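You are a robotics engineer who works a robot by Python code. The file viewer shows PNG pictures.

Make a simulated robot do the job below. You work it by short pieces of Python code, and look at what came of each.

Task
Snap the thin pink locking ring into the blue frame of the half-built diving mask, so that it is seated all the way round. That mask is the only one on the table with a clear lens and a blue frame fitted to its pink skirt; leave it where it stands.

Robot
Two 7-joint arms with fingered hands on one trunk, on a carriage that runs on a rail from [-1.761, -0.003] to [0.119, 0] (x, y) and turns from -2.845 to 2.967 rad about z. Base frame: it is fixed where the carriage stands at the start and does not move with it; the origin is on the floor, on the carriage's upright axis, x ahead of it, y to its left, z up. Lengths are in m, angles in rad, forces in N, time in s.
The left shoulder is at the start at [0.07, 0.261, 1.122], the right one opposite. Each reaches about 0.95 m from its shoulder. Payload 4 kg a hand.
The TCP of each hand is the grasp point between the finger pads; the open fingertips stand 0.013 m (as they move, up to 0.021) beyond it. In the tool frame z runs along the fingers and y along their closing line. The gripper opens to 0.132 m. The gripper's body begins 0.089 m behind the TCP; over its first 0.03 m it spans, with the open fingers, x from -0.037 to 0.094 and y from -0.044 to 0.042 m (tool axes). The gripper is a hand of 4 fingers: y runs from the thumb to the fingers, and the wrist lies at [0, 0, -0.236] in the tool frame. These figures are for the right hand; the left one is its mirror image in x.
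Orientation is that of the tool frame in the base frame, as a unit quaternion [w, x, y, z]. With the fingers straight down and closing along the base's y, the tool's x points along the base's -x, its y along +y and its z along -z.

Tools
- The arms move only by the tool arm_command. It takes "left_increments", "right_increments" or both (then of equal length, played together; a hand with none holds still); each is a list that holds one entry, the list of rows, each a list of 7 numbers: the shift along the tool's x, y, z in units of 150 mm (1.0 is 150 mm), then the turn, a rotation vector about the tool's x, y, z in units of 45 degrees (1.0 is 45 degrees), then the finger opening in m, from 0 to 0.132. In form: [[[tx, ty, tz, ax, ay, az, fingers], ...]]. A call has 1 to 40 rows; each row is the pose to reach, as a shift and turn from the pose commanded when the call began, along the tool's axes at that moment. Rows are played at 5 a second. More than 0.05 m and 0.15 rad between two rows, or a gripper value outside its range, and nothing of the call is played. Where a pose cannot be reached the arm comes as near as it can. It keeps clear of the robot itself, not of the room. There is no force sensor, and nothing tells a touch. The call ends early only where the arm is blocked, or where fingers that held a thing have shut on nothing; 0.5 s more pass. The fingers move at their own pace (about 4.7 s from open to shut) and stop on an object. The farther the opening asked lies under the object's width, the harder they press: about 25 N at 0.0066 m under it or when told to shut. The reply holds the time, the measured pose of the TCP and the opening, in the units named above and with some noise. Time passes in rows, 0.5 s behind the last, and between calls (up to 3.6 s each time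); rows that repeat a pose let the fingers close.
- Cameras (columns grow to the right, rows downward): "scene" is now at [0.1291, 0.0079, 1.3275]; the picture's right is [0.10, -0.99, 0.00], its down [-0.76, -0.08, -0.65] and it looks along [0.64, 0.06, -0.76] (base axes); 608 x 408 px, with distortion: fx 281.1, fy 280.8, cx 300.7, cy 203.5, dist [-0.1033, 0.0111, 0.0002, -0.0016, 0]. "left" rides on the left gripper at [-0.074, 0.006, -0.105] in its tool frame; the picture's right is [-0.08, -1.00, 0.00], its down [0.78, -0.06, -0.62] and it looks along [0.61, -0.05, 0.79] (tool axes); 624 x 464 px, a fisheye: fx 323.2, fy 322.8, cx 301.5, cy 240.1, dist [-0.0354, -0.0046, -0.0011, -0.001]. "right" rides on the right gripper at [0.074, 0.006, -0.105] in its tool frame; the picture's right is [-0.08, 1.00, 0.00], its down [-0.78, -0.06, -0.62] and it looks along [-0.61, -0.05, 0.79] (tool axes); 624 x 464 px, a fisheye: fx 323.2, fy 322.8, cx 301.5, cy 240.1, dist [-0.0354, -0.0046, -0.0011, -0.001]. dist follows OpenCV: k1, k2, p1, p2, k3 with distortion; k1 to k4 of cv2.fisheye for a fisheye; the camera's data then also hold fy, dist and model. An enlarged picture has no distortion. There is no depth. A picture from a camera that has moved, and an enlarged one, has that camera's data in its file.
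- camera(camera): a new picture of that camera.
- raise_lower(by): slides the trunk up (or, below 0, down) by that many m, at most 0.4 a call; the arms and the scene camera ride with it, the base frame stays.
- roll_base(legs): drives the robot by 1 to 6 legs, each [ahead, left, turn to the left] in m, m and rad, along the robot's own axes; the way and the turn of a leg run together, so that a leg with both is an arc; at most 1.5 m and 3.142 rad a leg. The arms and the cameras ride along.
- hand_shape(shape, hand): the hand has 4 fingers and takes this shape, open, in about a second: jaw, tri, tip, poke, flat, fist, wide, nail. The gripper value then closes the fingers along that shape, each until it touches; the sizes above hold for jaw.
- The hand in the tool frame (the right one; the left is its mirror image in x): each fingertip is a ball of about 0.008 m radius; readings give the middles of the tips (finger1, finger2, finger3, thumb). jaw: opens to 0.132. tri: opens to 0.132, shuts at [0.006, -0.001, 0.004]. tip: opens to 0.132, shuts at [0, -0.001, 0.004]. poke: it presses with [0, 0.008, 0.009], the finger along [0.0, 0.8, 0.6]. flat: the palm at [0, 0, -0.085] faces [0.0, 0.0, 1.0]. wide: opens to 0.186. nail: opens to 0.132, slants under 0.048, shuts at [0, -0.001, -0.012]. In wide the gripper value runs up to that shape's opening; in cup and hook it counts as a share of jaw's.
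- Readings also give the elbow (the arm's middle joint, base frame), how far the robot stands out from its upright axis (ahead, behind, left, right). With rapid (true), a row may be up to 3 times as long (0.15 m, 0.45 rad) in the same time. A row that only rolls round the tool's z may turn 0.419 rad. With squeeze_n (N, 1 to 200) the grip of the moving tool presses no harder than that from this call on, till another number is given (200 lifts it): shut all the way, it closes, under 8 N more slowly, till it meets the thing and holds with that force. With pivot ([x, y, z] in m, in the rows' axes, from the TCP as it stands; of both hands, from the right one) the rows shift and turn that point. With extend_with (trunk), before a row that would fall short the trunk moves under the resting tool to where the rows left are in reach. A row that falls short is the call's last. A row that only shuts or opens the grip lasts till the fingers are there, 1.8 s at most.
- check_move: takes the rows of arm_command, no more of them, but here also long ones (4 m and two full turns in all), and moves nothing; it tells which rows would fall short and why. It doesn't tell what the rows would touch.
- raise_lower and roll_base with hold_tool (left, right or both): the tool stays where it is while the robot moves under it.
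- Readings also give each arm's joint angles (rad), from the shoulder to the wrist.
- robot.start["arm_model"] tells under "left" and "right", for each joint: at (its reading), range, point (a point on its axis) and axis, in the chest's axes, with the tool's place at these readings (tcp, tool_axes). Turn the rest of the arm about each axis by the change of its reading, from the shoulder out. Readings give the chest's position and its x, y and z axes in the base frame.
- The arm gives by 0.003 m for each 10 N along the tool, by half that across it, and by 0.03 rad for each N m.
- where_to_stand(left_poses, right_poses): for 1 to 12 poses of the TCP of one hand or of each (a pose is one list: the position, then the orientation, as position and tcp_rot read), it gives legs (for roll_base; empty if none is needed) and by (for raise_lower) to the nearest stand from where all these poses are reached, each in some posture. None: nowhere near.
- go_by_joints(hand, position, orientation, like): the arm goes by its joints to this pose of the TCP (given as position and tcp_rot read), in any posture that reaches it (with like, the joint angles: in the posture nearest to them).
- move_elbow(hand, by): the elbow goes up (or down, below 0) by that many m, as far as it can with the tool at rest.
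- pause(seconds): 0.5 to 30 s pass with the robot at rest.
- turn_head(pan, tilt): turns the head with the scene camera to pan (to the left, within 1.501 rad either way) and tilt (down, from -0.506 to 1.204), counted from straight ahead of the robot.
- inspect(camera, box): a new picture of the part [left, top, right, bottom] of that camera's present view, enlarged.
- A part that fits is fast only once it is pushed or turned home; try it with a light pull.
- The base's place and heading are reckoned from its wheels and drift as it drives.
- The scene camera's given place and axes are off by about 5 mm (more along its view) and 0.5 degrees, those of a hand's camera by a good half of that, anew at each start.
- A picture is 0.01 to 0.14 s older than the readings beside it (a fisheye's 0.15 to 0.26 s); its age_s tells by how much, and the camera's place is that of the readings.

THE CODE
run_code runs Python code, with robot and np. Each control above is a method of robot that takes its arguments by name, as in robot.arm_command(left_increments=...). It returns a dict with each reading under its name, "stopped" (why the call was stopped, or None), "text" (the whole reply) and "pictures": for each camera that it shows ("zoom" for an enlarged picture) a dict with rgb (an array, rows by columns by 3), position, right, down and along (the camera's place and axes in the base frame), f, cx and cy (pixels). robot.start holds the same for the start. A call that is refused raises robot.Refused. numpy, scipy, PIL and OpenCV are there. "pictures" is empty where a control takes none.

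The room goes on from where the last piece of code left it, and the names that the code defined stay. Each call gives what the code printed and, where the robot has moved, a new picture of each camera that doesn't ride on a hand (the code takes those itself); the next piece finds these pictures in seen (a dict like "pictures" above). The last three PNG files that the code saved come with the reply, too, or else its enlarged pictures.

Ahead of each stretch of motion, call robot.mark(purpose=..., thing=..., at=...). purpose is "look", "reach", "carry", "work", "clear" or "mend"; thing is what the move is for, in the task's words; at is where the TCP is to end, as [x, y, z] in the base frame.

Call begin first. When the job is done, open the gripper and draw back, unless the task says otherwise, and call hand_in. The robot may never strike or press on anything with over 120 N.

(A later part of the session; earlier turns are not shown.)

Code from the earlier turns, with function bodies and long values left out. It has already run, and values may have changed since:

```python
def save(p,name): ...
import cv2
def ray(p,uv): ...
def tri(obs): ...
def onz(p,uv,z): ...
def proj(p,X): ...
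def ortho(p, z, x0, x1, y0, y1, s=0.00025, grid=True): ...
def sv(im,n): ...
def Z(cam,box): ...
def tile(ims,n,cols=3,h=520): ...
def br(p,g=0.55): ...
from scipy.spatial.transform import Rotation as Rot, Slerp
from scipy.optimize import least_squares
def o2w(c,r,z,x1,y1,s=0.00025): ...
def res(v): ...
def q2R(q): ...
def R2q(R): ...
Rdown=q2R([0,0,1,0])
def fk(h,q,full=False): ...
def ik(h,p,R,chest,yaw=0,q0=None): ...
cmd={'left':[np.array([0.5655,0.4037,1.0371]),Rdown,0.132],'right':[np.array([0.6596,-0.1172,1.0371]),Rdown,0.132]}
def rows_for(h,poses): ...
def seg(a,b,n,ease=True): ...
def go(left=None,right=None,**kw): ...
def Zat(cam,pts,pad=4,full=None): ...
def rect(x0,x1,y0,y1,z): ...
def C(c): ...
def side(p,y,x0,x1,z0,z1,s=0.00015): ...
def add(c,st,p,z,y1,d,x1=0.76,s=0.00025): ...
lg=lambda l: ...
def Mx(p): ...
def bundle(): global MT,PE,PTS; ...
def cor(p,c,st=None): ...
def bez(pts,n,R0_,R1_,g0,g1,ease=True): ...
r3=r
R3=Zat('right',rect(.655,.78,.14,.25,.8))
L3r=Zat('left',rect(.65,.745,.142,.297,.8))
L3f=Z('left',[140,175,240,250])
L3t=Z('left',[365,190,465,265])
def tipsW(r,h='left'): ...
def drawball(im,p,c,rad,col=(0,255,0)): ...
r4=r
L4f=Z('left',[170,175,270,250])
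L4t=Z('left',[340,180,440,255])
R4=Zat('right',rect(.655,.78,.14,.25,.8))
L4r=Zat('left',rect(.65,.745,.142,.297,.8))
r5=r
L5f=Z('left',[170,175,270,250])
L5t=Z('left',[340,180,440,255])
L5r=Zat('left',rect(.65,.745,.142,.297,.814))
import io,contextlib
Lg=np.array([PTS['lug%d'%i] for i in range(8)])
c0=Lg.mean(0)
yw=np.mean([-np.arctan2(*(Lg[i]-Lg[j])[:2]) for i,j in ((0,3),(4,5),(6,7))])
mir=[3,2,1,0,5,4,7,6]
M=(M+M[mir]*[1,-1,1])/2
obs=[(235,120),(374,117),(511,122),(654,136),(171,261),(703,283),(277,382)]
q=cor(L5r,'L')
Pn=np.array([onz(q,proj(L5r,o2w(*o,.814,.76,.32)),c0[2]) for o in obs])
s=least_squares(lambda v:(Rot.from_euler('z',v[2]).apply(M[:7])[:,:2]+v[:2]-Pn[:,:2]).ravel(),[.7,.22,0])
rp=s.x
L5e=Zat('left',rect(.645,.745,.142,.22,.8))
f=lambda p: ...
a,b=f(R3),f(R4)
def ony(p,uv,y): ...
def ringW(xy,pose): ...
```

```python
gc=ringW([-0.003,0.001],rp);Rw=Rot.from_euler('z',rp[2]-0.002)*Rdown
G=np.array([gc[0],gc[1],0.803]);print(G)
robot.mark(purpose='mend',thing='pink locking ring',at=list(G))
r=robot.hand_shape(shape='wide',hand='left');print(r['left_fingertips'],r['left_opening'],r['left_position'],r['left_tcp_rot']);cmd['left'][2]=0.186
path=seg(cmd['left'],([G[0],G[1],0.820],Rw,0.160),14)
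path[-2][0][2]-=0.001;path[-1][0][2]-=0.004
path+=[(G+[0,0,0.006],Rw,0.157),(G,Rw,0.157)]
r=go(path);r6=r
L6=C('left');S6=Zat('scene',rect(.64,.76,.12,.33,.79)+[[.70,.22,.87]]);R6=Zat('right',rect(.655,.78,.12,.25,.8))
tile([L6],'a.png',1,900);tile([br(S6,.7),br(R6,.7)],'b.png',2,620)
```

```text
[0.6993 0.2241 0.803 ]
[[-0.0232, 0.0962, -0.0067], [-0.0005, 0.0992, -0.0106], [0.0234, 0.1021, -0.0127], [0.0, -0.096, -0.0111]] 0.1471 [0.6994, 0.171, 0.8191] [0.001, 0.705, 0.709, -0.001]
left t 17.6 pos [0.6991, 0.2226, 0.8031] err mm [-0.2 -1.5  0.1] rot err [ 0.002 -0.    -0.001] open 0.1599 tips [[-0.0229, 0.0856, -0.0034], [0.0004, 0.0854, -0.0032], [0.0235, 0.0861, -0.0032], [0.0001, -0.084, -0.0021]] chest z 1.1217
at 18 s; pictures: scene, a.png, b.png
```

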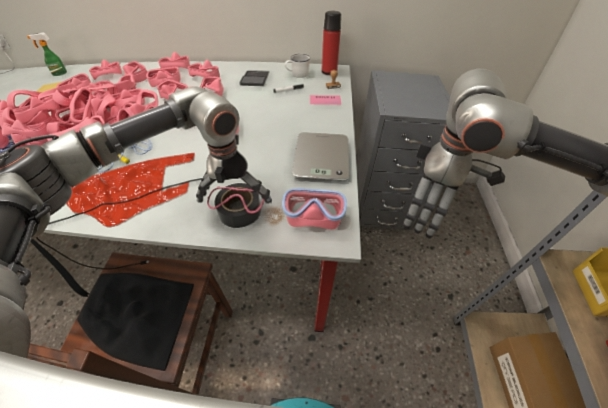

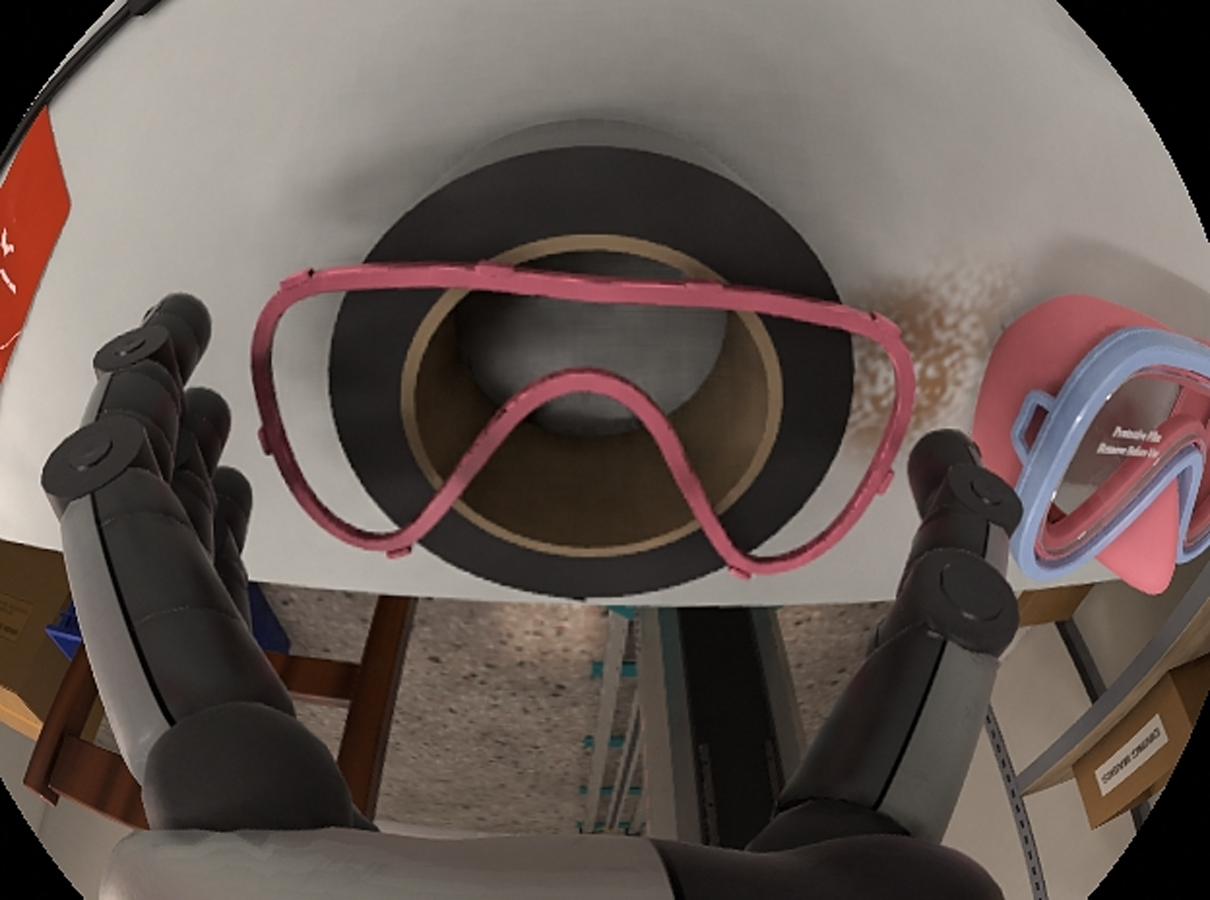

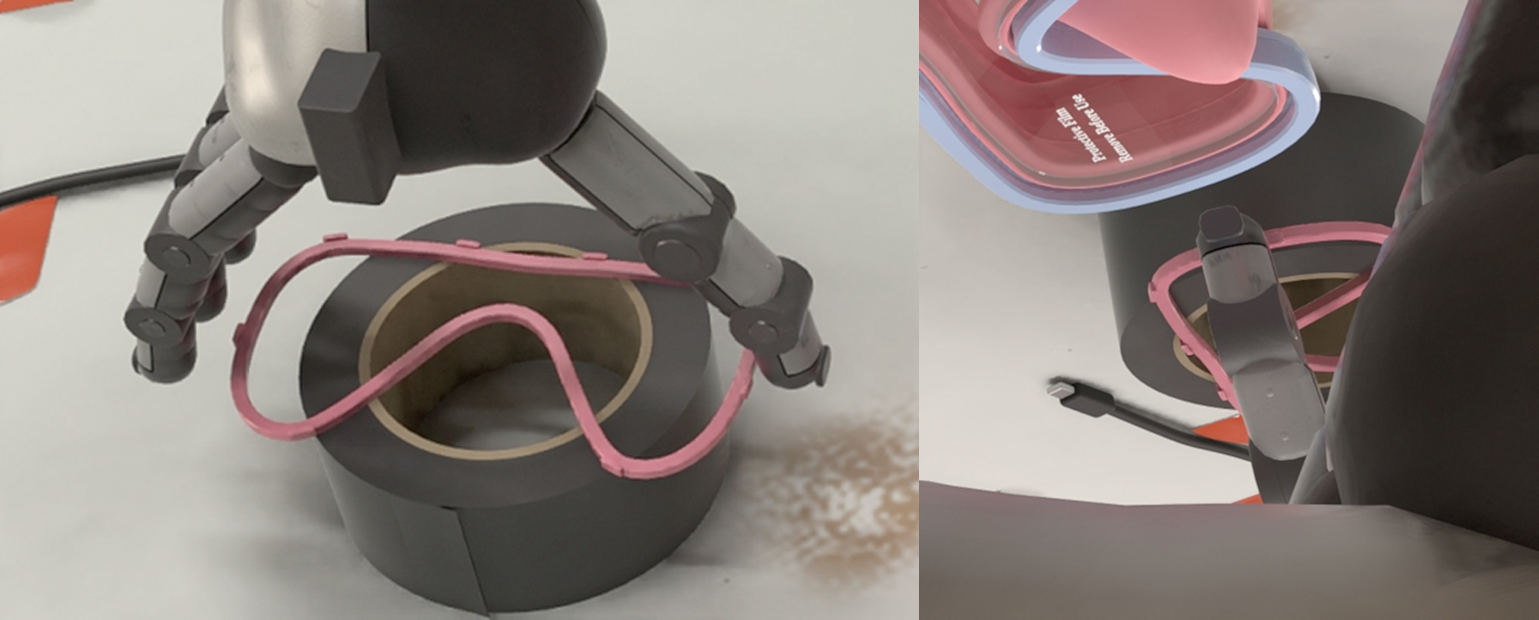

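```python
L6f=Z('left',[60,140,175,290]);L6t=Z('left',[430,185,520,285]);L6r=Zat('left',rect(.65,.745,.142,.3,.8));L6m=Z('left',[495,140,624,315])
T=tipsW(r6);print(T)
LgW=np.c_[np.array([ringW(m,rp) for m in M]),np.full(8,c0[2])]
ims=[]
for p,c,st in ((L6f,'L',None),(L6t,'L',None),(S6,'S',1)):
    im=br(p,.6);q=cor(p,c,st)
    for i in range(4): drawball(im,q,T[i],.007 if i<3 else .0085)
    for i in range(8):
        u=proj(q,LgW[i]);cv2.circle(im,(int(round(u[0])),int(round(u[1]))),2,(0,0,255),-1)
    ims.append(im)
tile(ims,'c.png',2,624)
sv(np.vstack([ortho(cor(L6r,'L'),0.80,0.63,0.76,0.12,0.32),ortho(cor(L6m,'L'),0.8065,0.63,0.76,-0.08,0.12)]),'e.png')
```

```text
[[0.7252 0.3073 0.8067]
 [0.7019 0.3079 0.8065]
 [0.6789 0.3095 0.8065]
 [0.6958 0.1387 0.805 ]]
at 18 s; pictures: c.png, e.png
```

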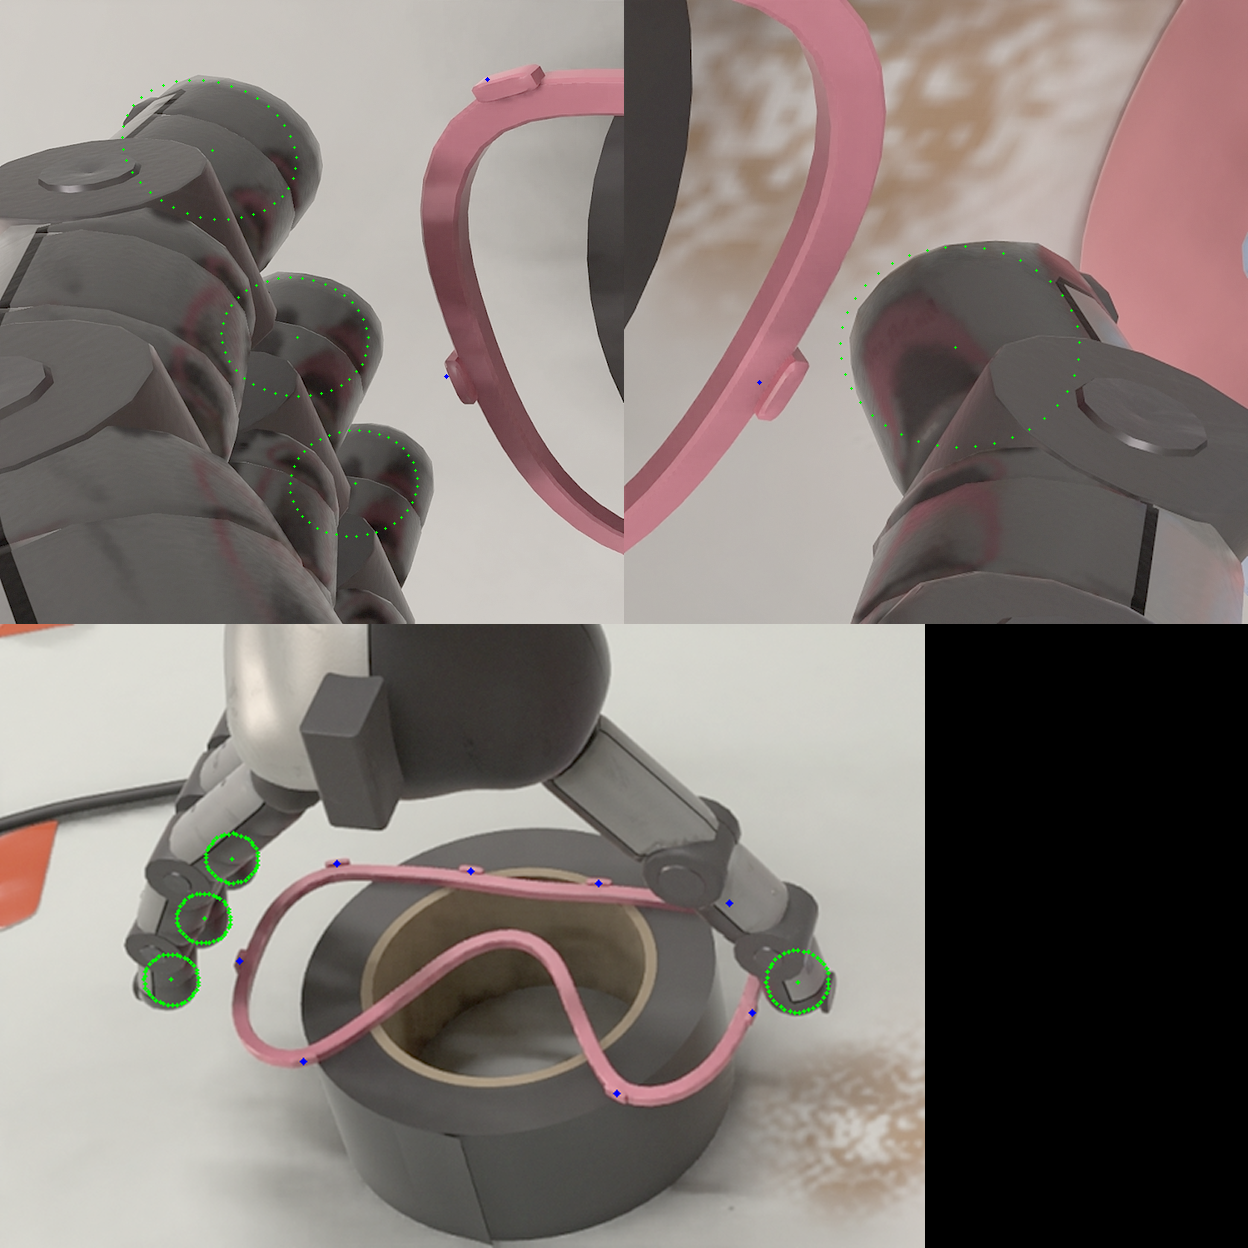

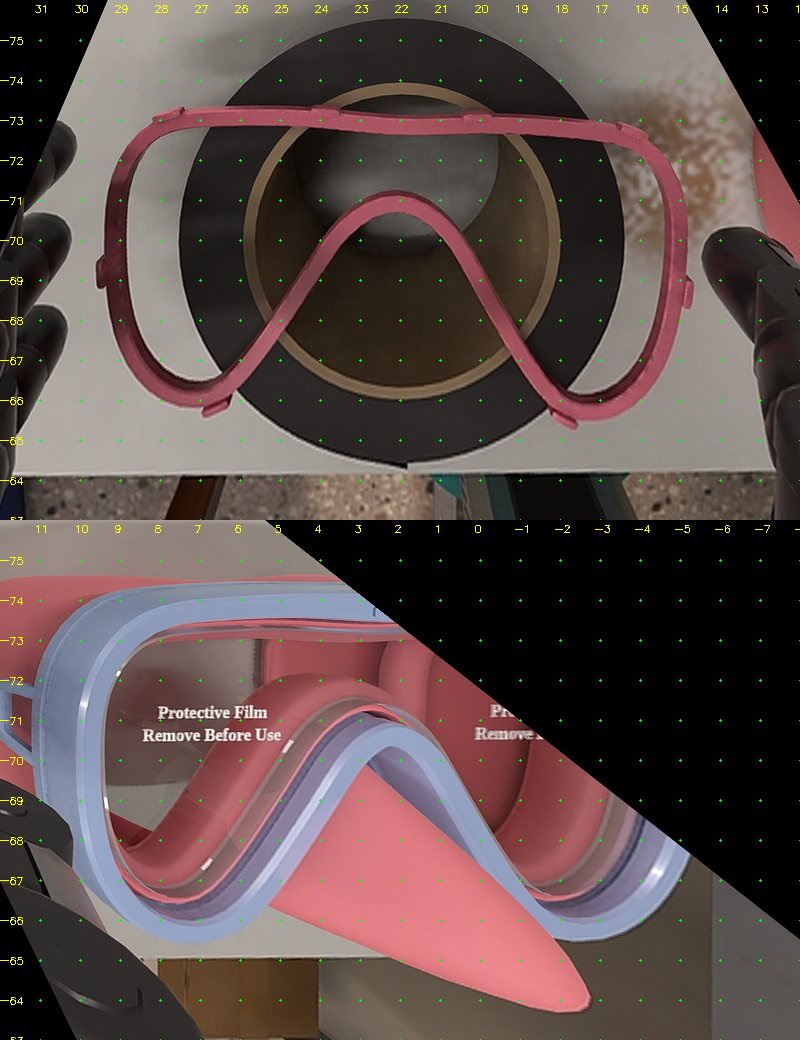

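```python
G=np.array([0.6993,0.2237,0.7972])
robot.mark(purpose='reach',thing='pink locking ring',at=list(G))
r=go([(G+[0,0,0.002],Rw,0.157),(G,Rw,0.157),(G,Rw,0.141)],squeeze_n=2.5);r7=r
L7f=Z('left',[60,140,175,290]);L7t=Z('left',[430,185,520,285]);L7r=Zat('left',rect(.65,.745,.142,.3,.8));S7=Zat('scene',rect(.64,.76,.12,.33,.79)+[[.70,.22,.87]]);R7=Zat('right',rect(.655,.78,.12,.25,.8))
print(tipsW(r7))
tile([br(L7f,.6),br(L7t,.6),br(S7,.7),br(R7,.7)],'c.png',2,624);sv(ortho(cor(L7r,'L'),0.80,0.63,0.76,0.12,0.32),'e.png')
```

```text
left t 19.6 pos [0.7001, 0.2221, 0.7979] err mm [ 0.8 -1.6  0.7] rot err [ 0.002 -0.    -0.001] open 0.1422 tips [[-0.0231, 0.0788, 0.0023], [0.0002, 0.0788, 0.0029], [0.0227, 0.0787, 0.0032], [0.0001, -0.0828, 0.0001]] chest z 1.1217
[[0.7262 0.3    0.7958]
 [0.7029 0.3009 0.7952]
 [0.6804 0.3016 0.7949]
 [0.6969 0.1394 0.7976]]
at 20 s; pictures: scene, c.png, e.png
```

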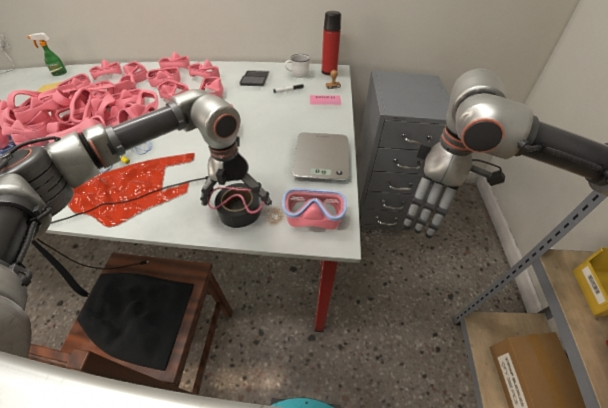

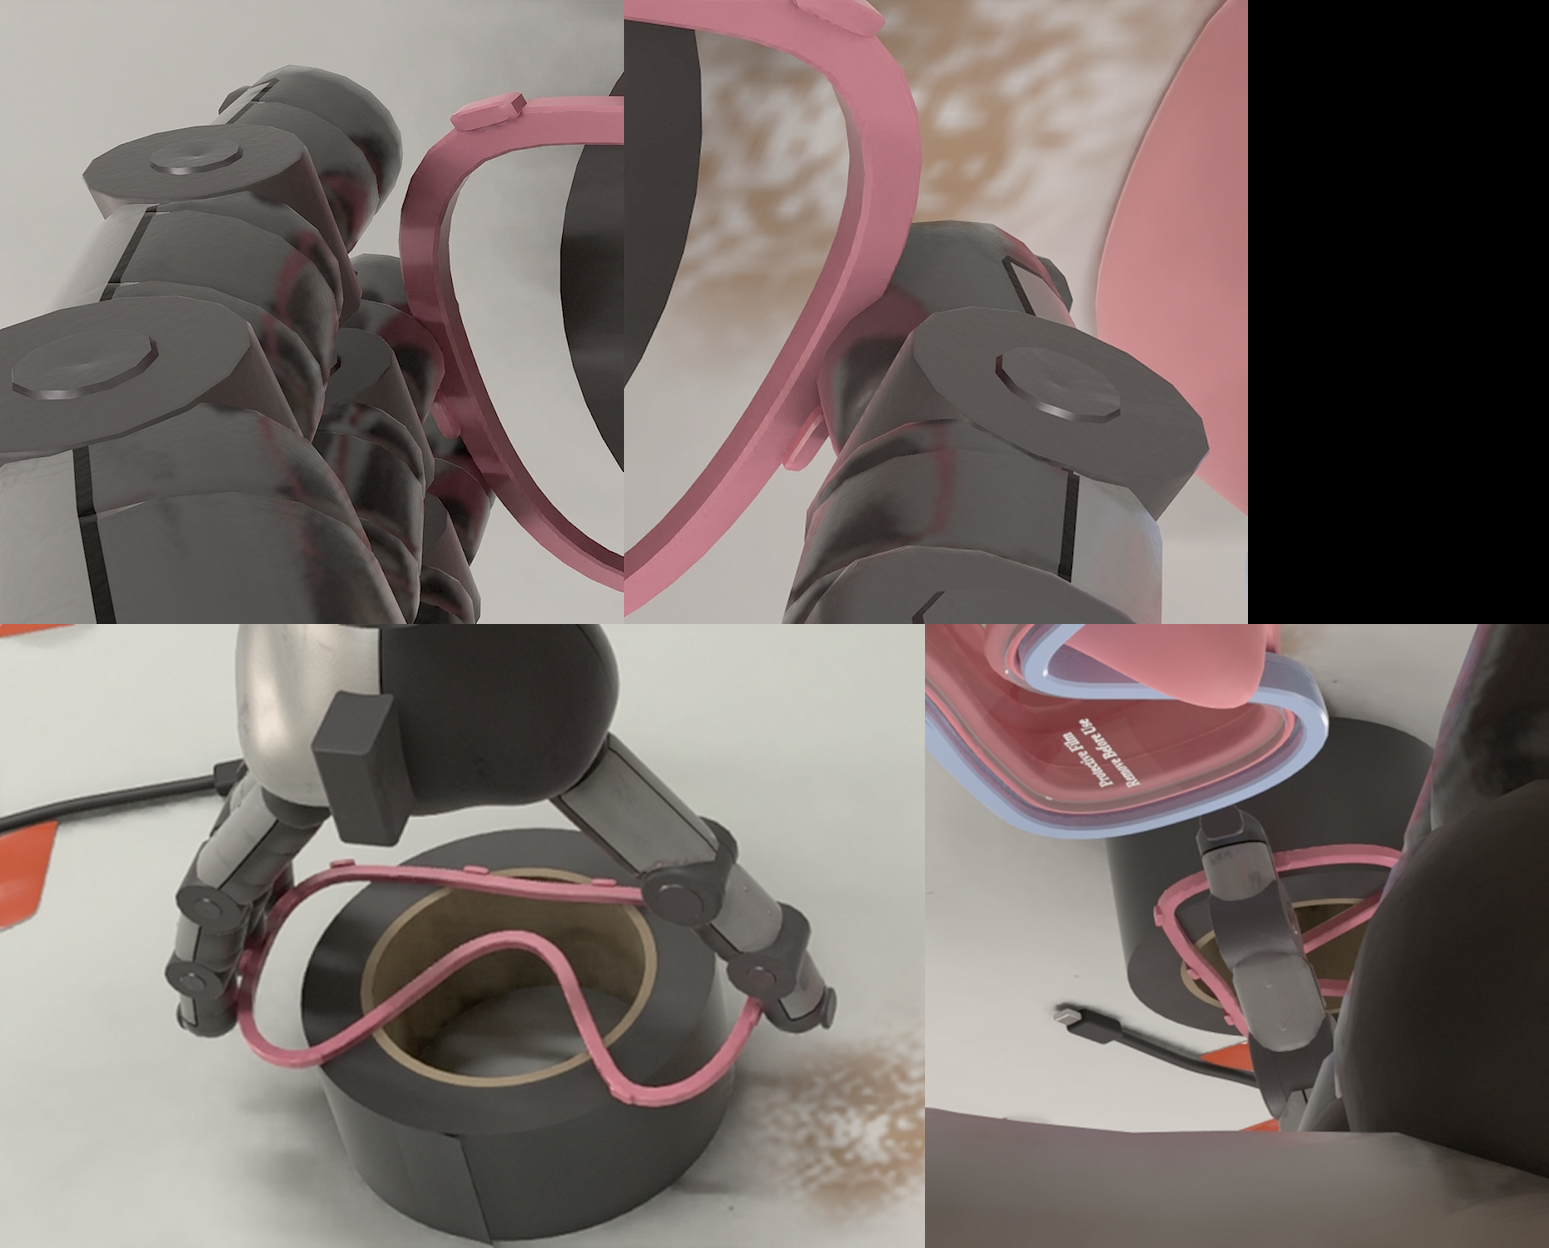

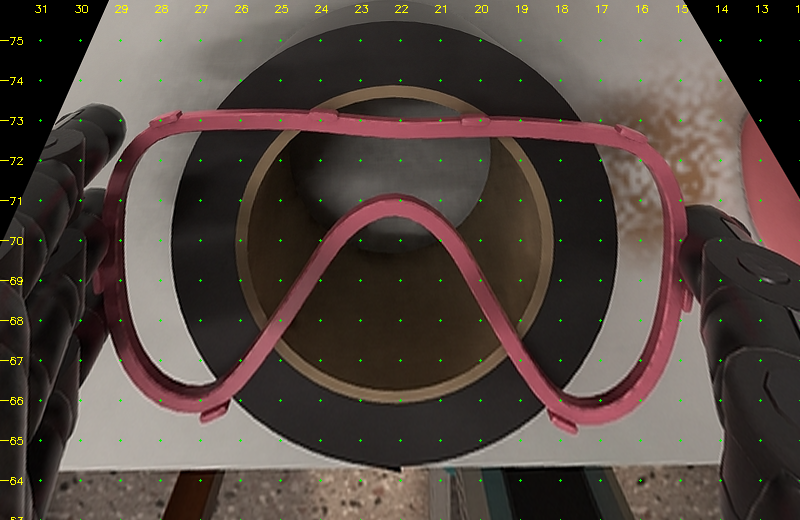

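```python
robot.mark(purpose='carry',thing='pink locking ring',at=[0.703,0.023,0.815])
r=go([(G+[0,0,dz],Rw,0.141) for dz in (0.003,0.009,0.018)]);r8=r
def handpics(z):
    y=cmd['left'][0][1]
    return Z('left',[60,140,175,290]),Z('left',[430,185,520,285]),Z('left',[110,110,500,330]),Zat('scene',rect(.64,.76,y-.105,y+.105,z)+[[.70,y,z+.06]])
L8f,L8t,L8r,S8=handpics(0.81)
mix=lambda a,b:np.dstack([br(a,.6)[...,0],br(b,.6)[...,0],br(b,.6)[...,0]])
tile([br(L8f,.6),br(L8t,.6),br(S8,.7),mix(L7f,L8f),mix(L7t,L8t),L8r],'c.png',3,560)
```

```text
left t 20.8 pos [0.6994, 0.223, 0.8154] err mm [ 0.1 -0.7  0.2] rot err [ 0.002 -0.    -0.001] open 0.1434 tips [[-0.0233, 0.0783, 0.0033], [0.0002, 0.0788, 0.0029], [0.0234, 0.0774, 0.0014], [0.0001, -0.0818, 0.0002]] chest z 1.1216
at 21 s; pictures: scene, c.png
```

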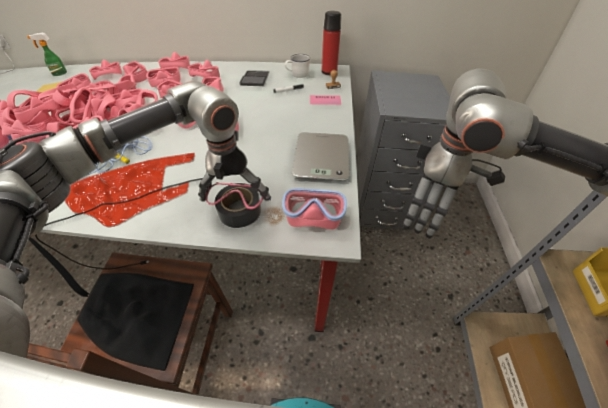

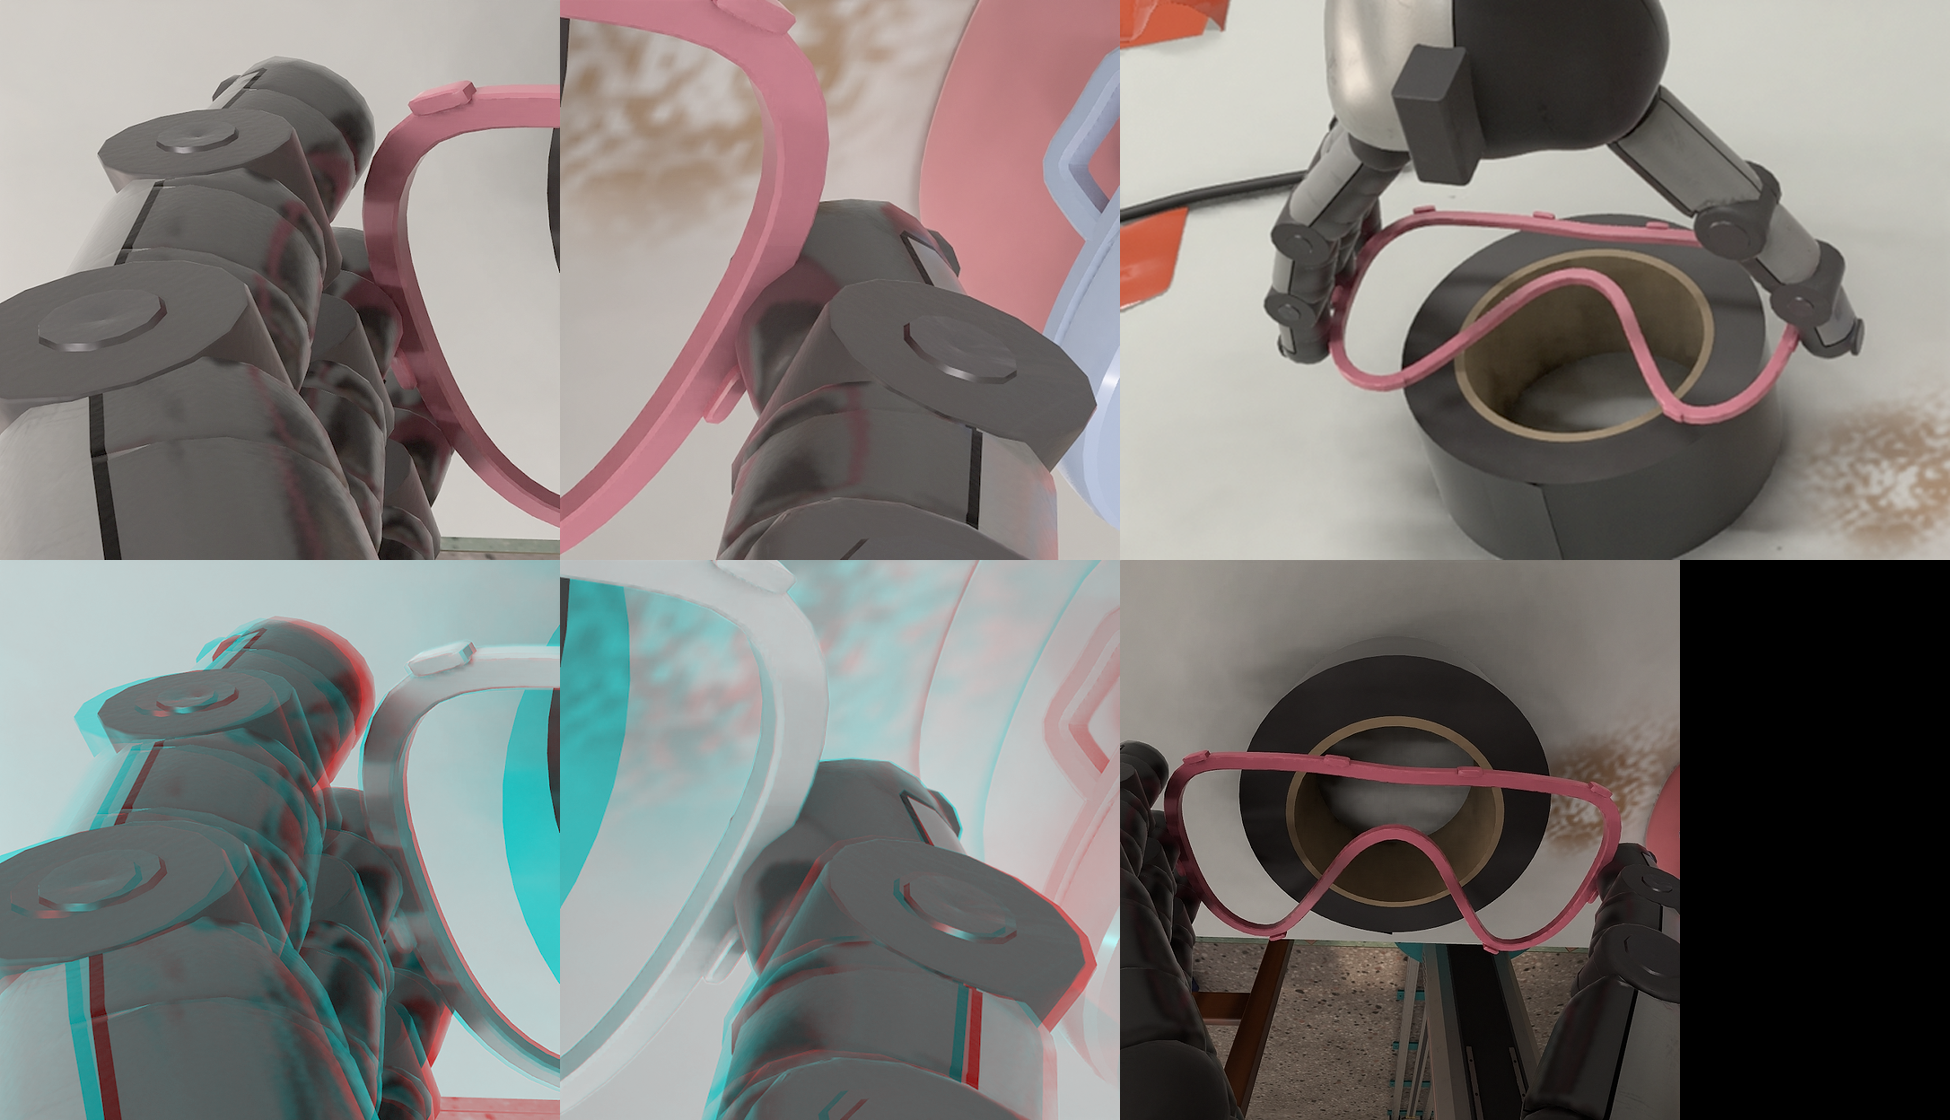

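```python
H=np.array([0.7015,0.0227,0.823]);Rm=Rot.from_euler('z',0.003)*Rdown
robot.mark(purpose='carry',thing='pink locking ring',at=list(H))
p0=cmd['left'][0]
path=bez([p0,p0+[0,-0.02,0.032],H+[0,0.005,0.04],H],11,Rw,Rm,0.141,0.141);print(np.array([p[0] for p in path]))
r=go(path);r9=r
L9f,L9t,L9r,S9=handpics(0.81);R9=Zat('right',rect(.645,.75,-.07,.11,.81));L9=C('left')
tile([br(L9f,.6),br(L9t,.6),br(S9,.7),mix(L8f,L9f),mix(L8t,L9t),br(R9,.7)],'c.png',3,560);tile([br(L9r,.7)],'d.png',1,1100)
```

```text
[[0.6993 0.2188 0.8205]
 [0.6994 0.208  0.8271]
 [0.6996 0.1896 0.8341]
 [0.6999 0.1641 0.8403]
 [0.7002 0.1336 0.8448]
 [0.7006 0.1017 0.8467]
 [0.7009 0.0723 0.8458]
 [0.7012 0.0488 0.8421]
 [0.7014 0.0332 0.8362]
 [0.7015 0.0252 0.8293]
 [0.7015 0.0227 0.823 ]]
left t 23.4 pos [0.7011, 0.0232, 0.8229] err mm [-0.4  0.5 -0.1] rot err [-0.002 -0.004 -0.007] open 0.1414 tips [[-0.0233, 0.0783, 0.0033], [0.0002, 0.0788, 0.0029], [0.0225, 0.0774, 0.0032], [0.0001, -0.0818, 0.0002]] chest z 1.1217
at 23 s; pictures: scene, c.png, d.png
```

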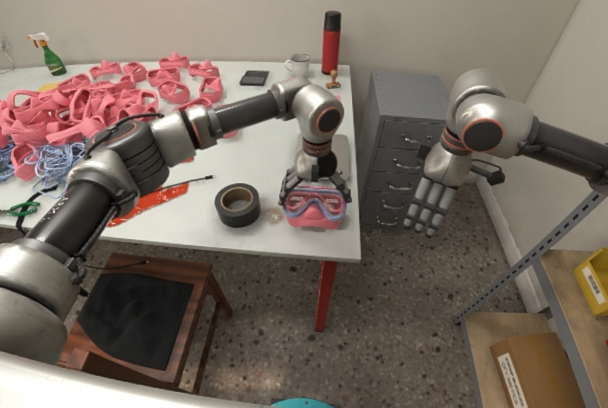

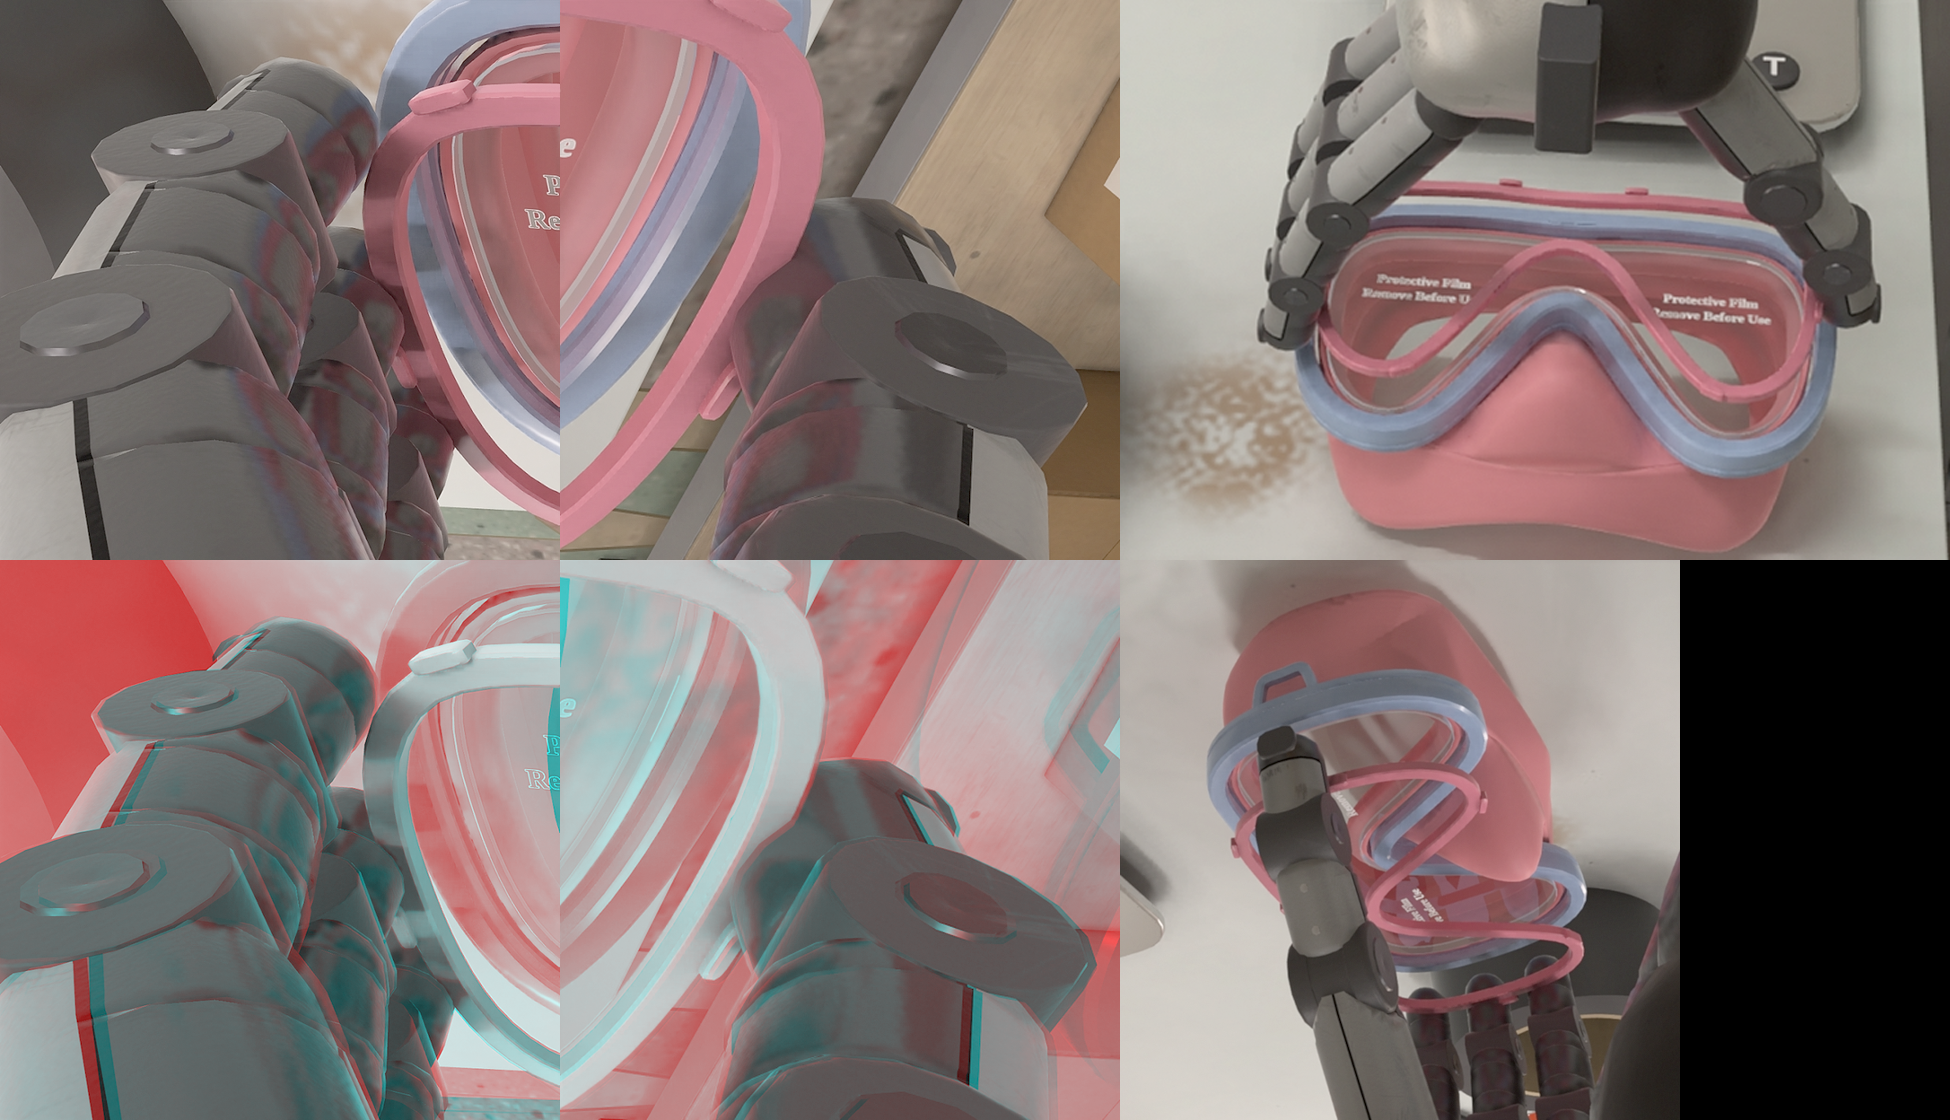

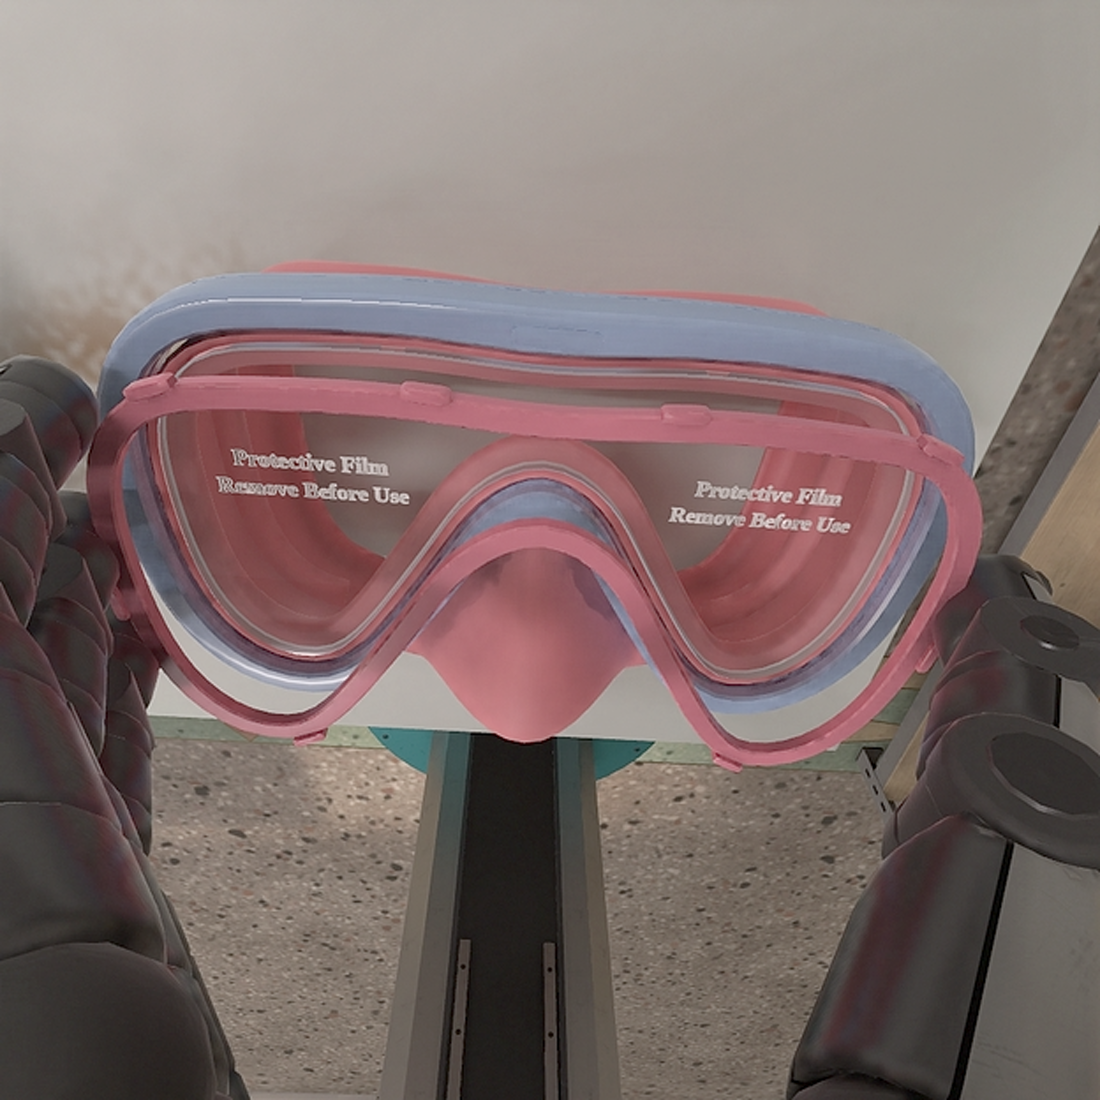

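```python
def mosaic(ps,z,x0=0.645,x1=0.755,y0=-0.07,y1=0.11,s=0.000125):
    out=None
    for p in ps:
        im=ortho(dict(p,rgb=np.maximum(br(p,.7),3)),z,x0,x1,y0,y1,s)
        ok=ortho(dict(p,rgb=np.pad(np.full((p['rgb'].shape[0]-8,p['rgb'].shape[1]-8,3),255),((4,4),(4,4),(0,0)))),z,x0,x1,y0,y1,s,False)[...,0]>250
        if out is None: out=im
        else: out[ok]=im[ok]
    return out
def lset(): return [cor(Z('left',b),'L') for b in ([110,90,500,330],[115,90,260,300],[350,100,490,310],[225,90,390,255])]
LS9=lset()
sv(mosaic(LS9,0.826),'a.png');sv(mosaic(LS9,0.8065),'b.png')
sv(np.hstack([np.vstack([ortho(cor(p,c,st),z,0.63,0.76,-0.08,0.12) for z in (0.826,0.8065)]) for p,c,st in ((S9,'S',1),(R9,'R',2))]),'e.png')
```

```text
at 23 s; pictures: a.png, b.png, e.png
```

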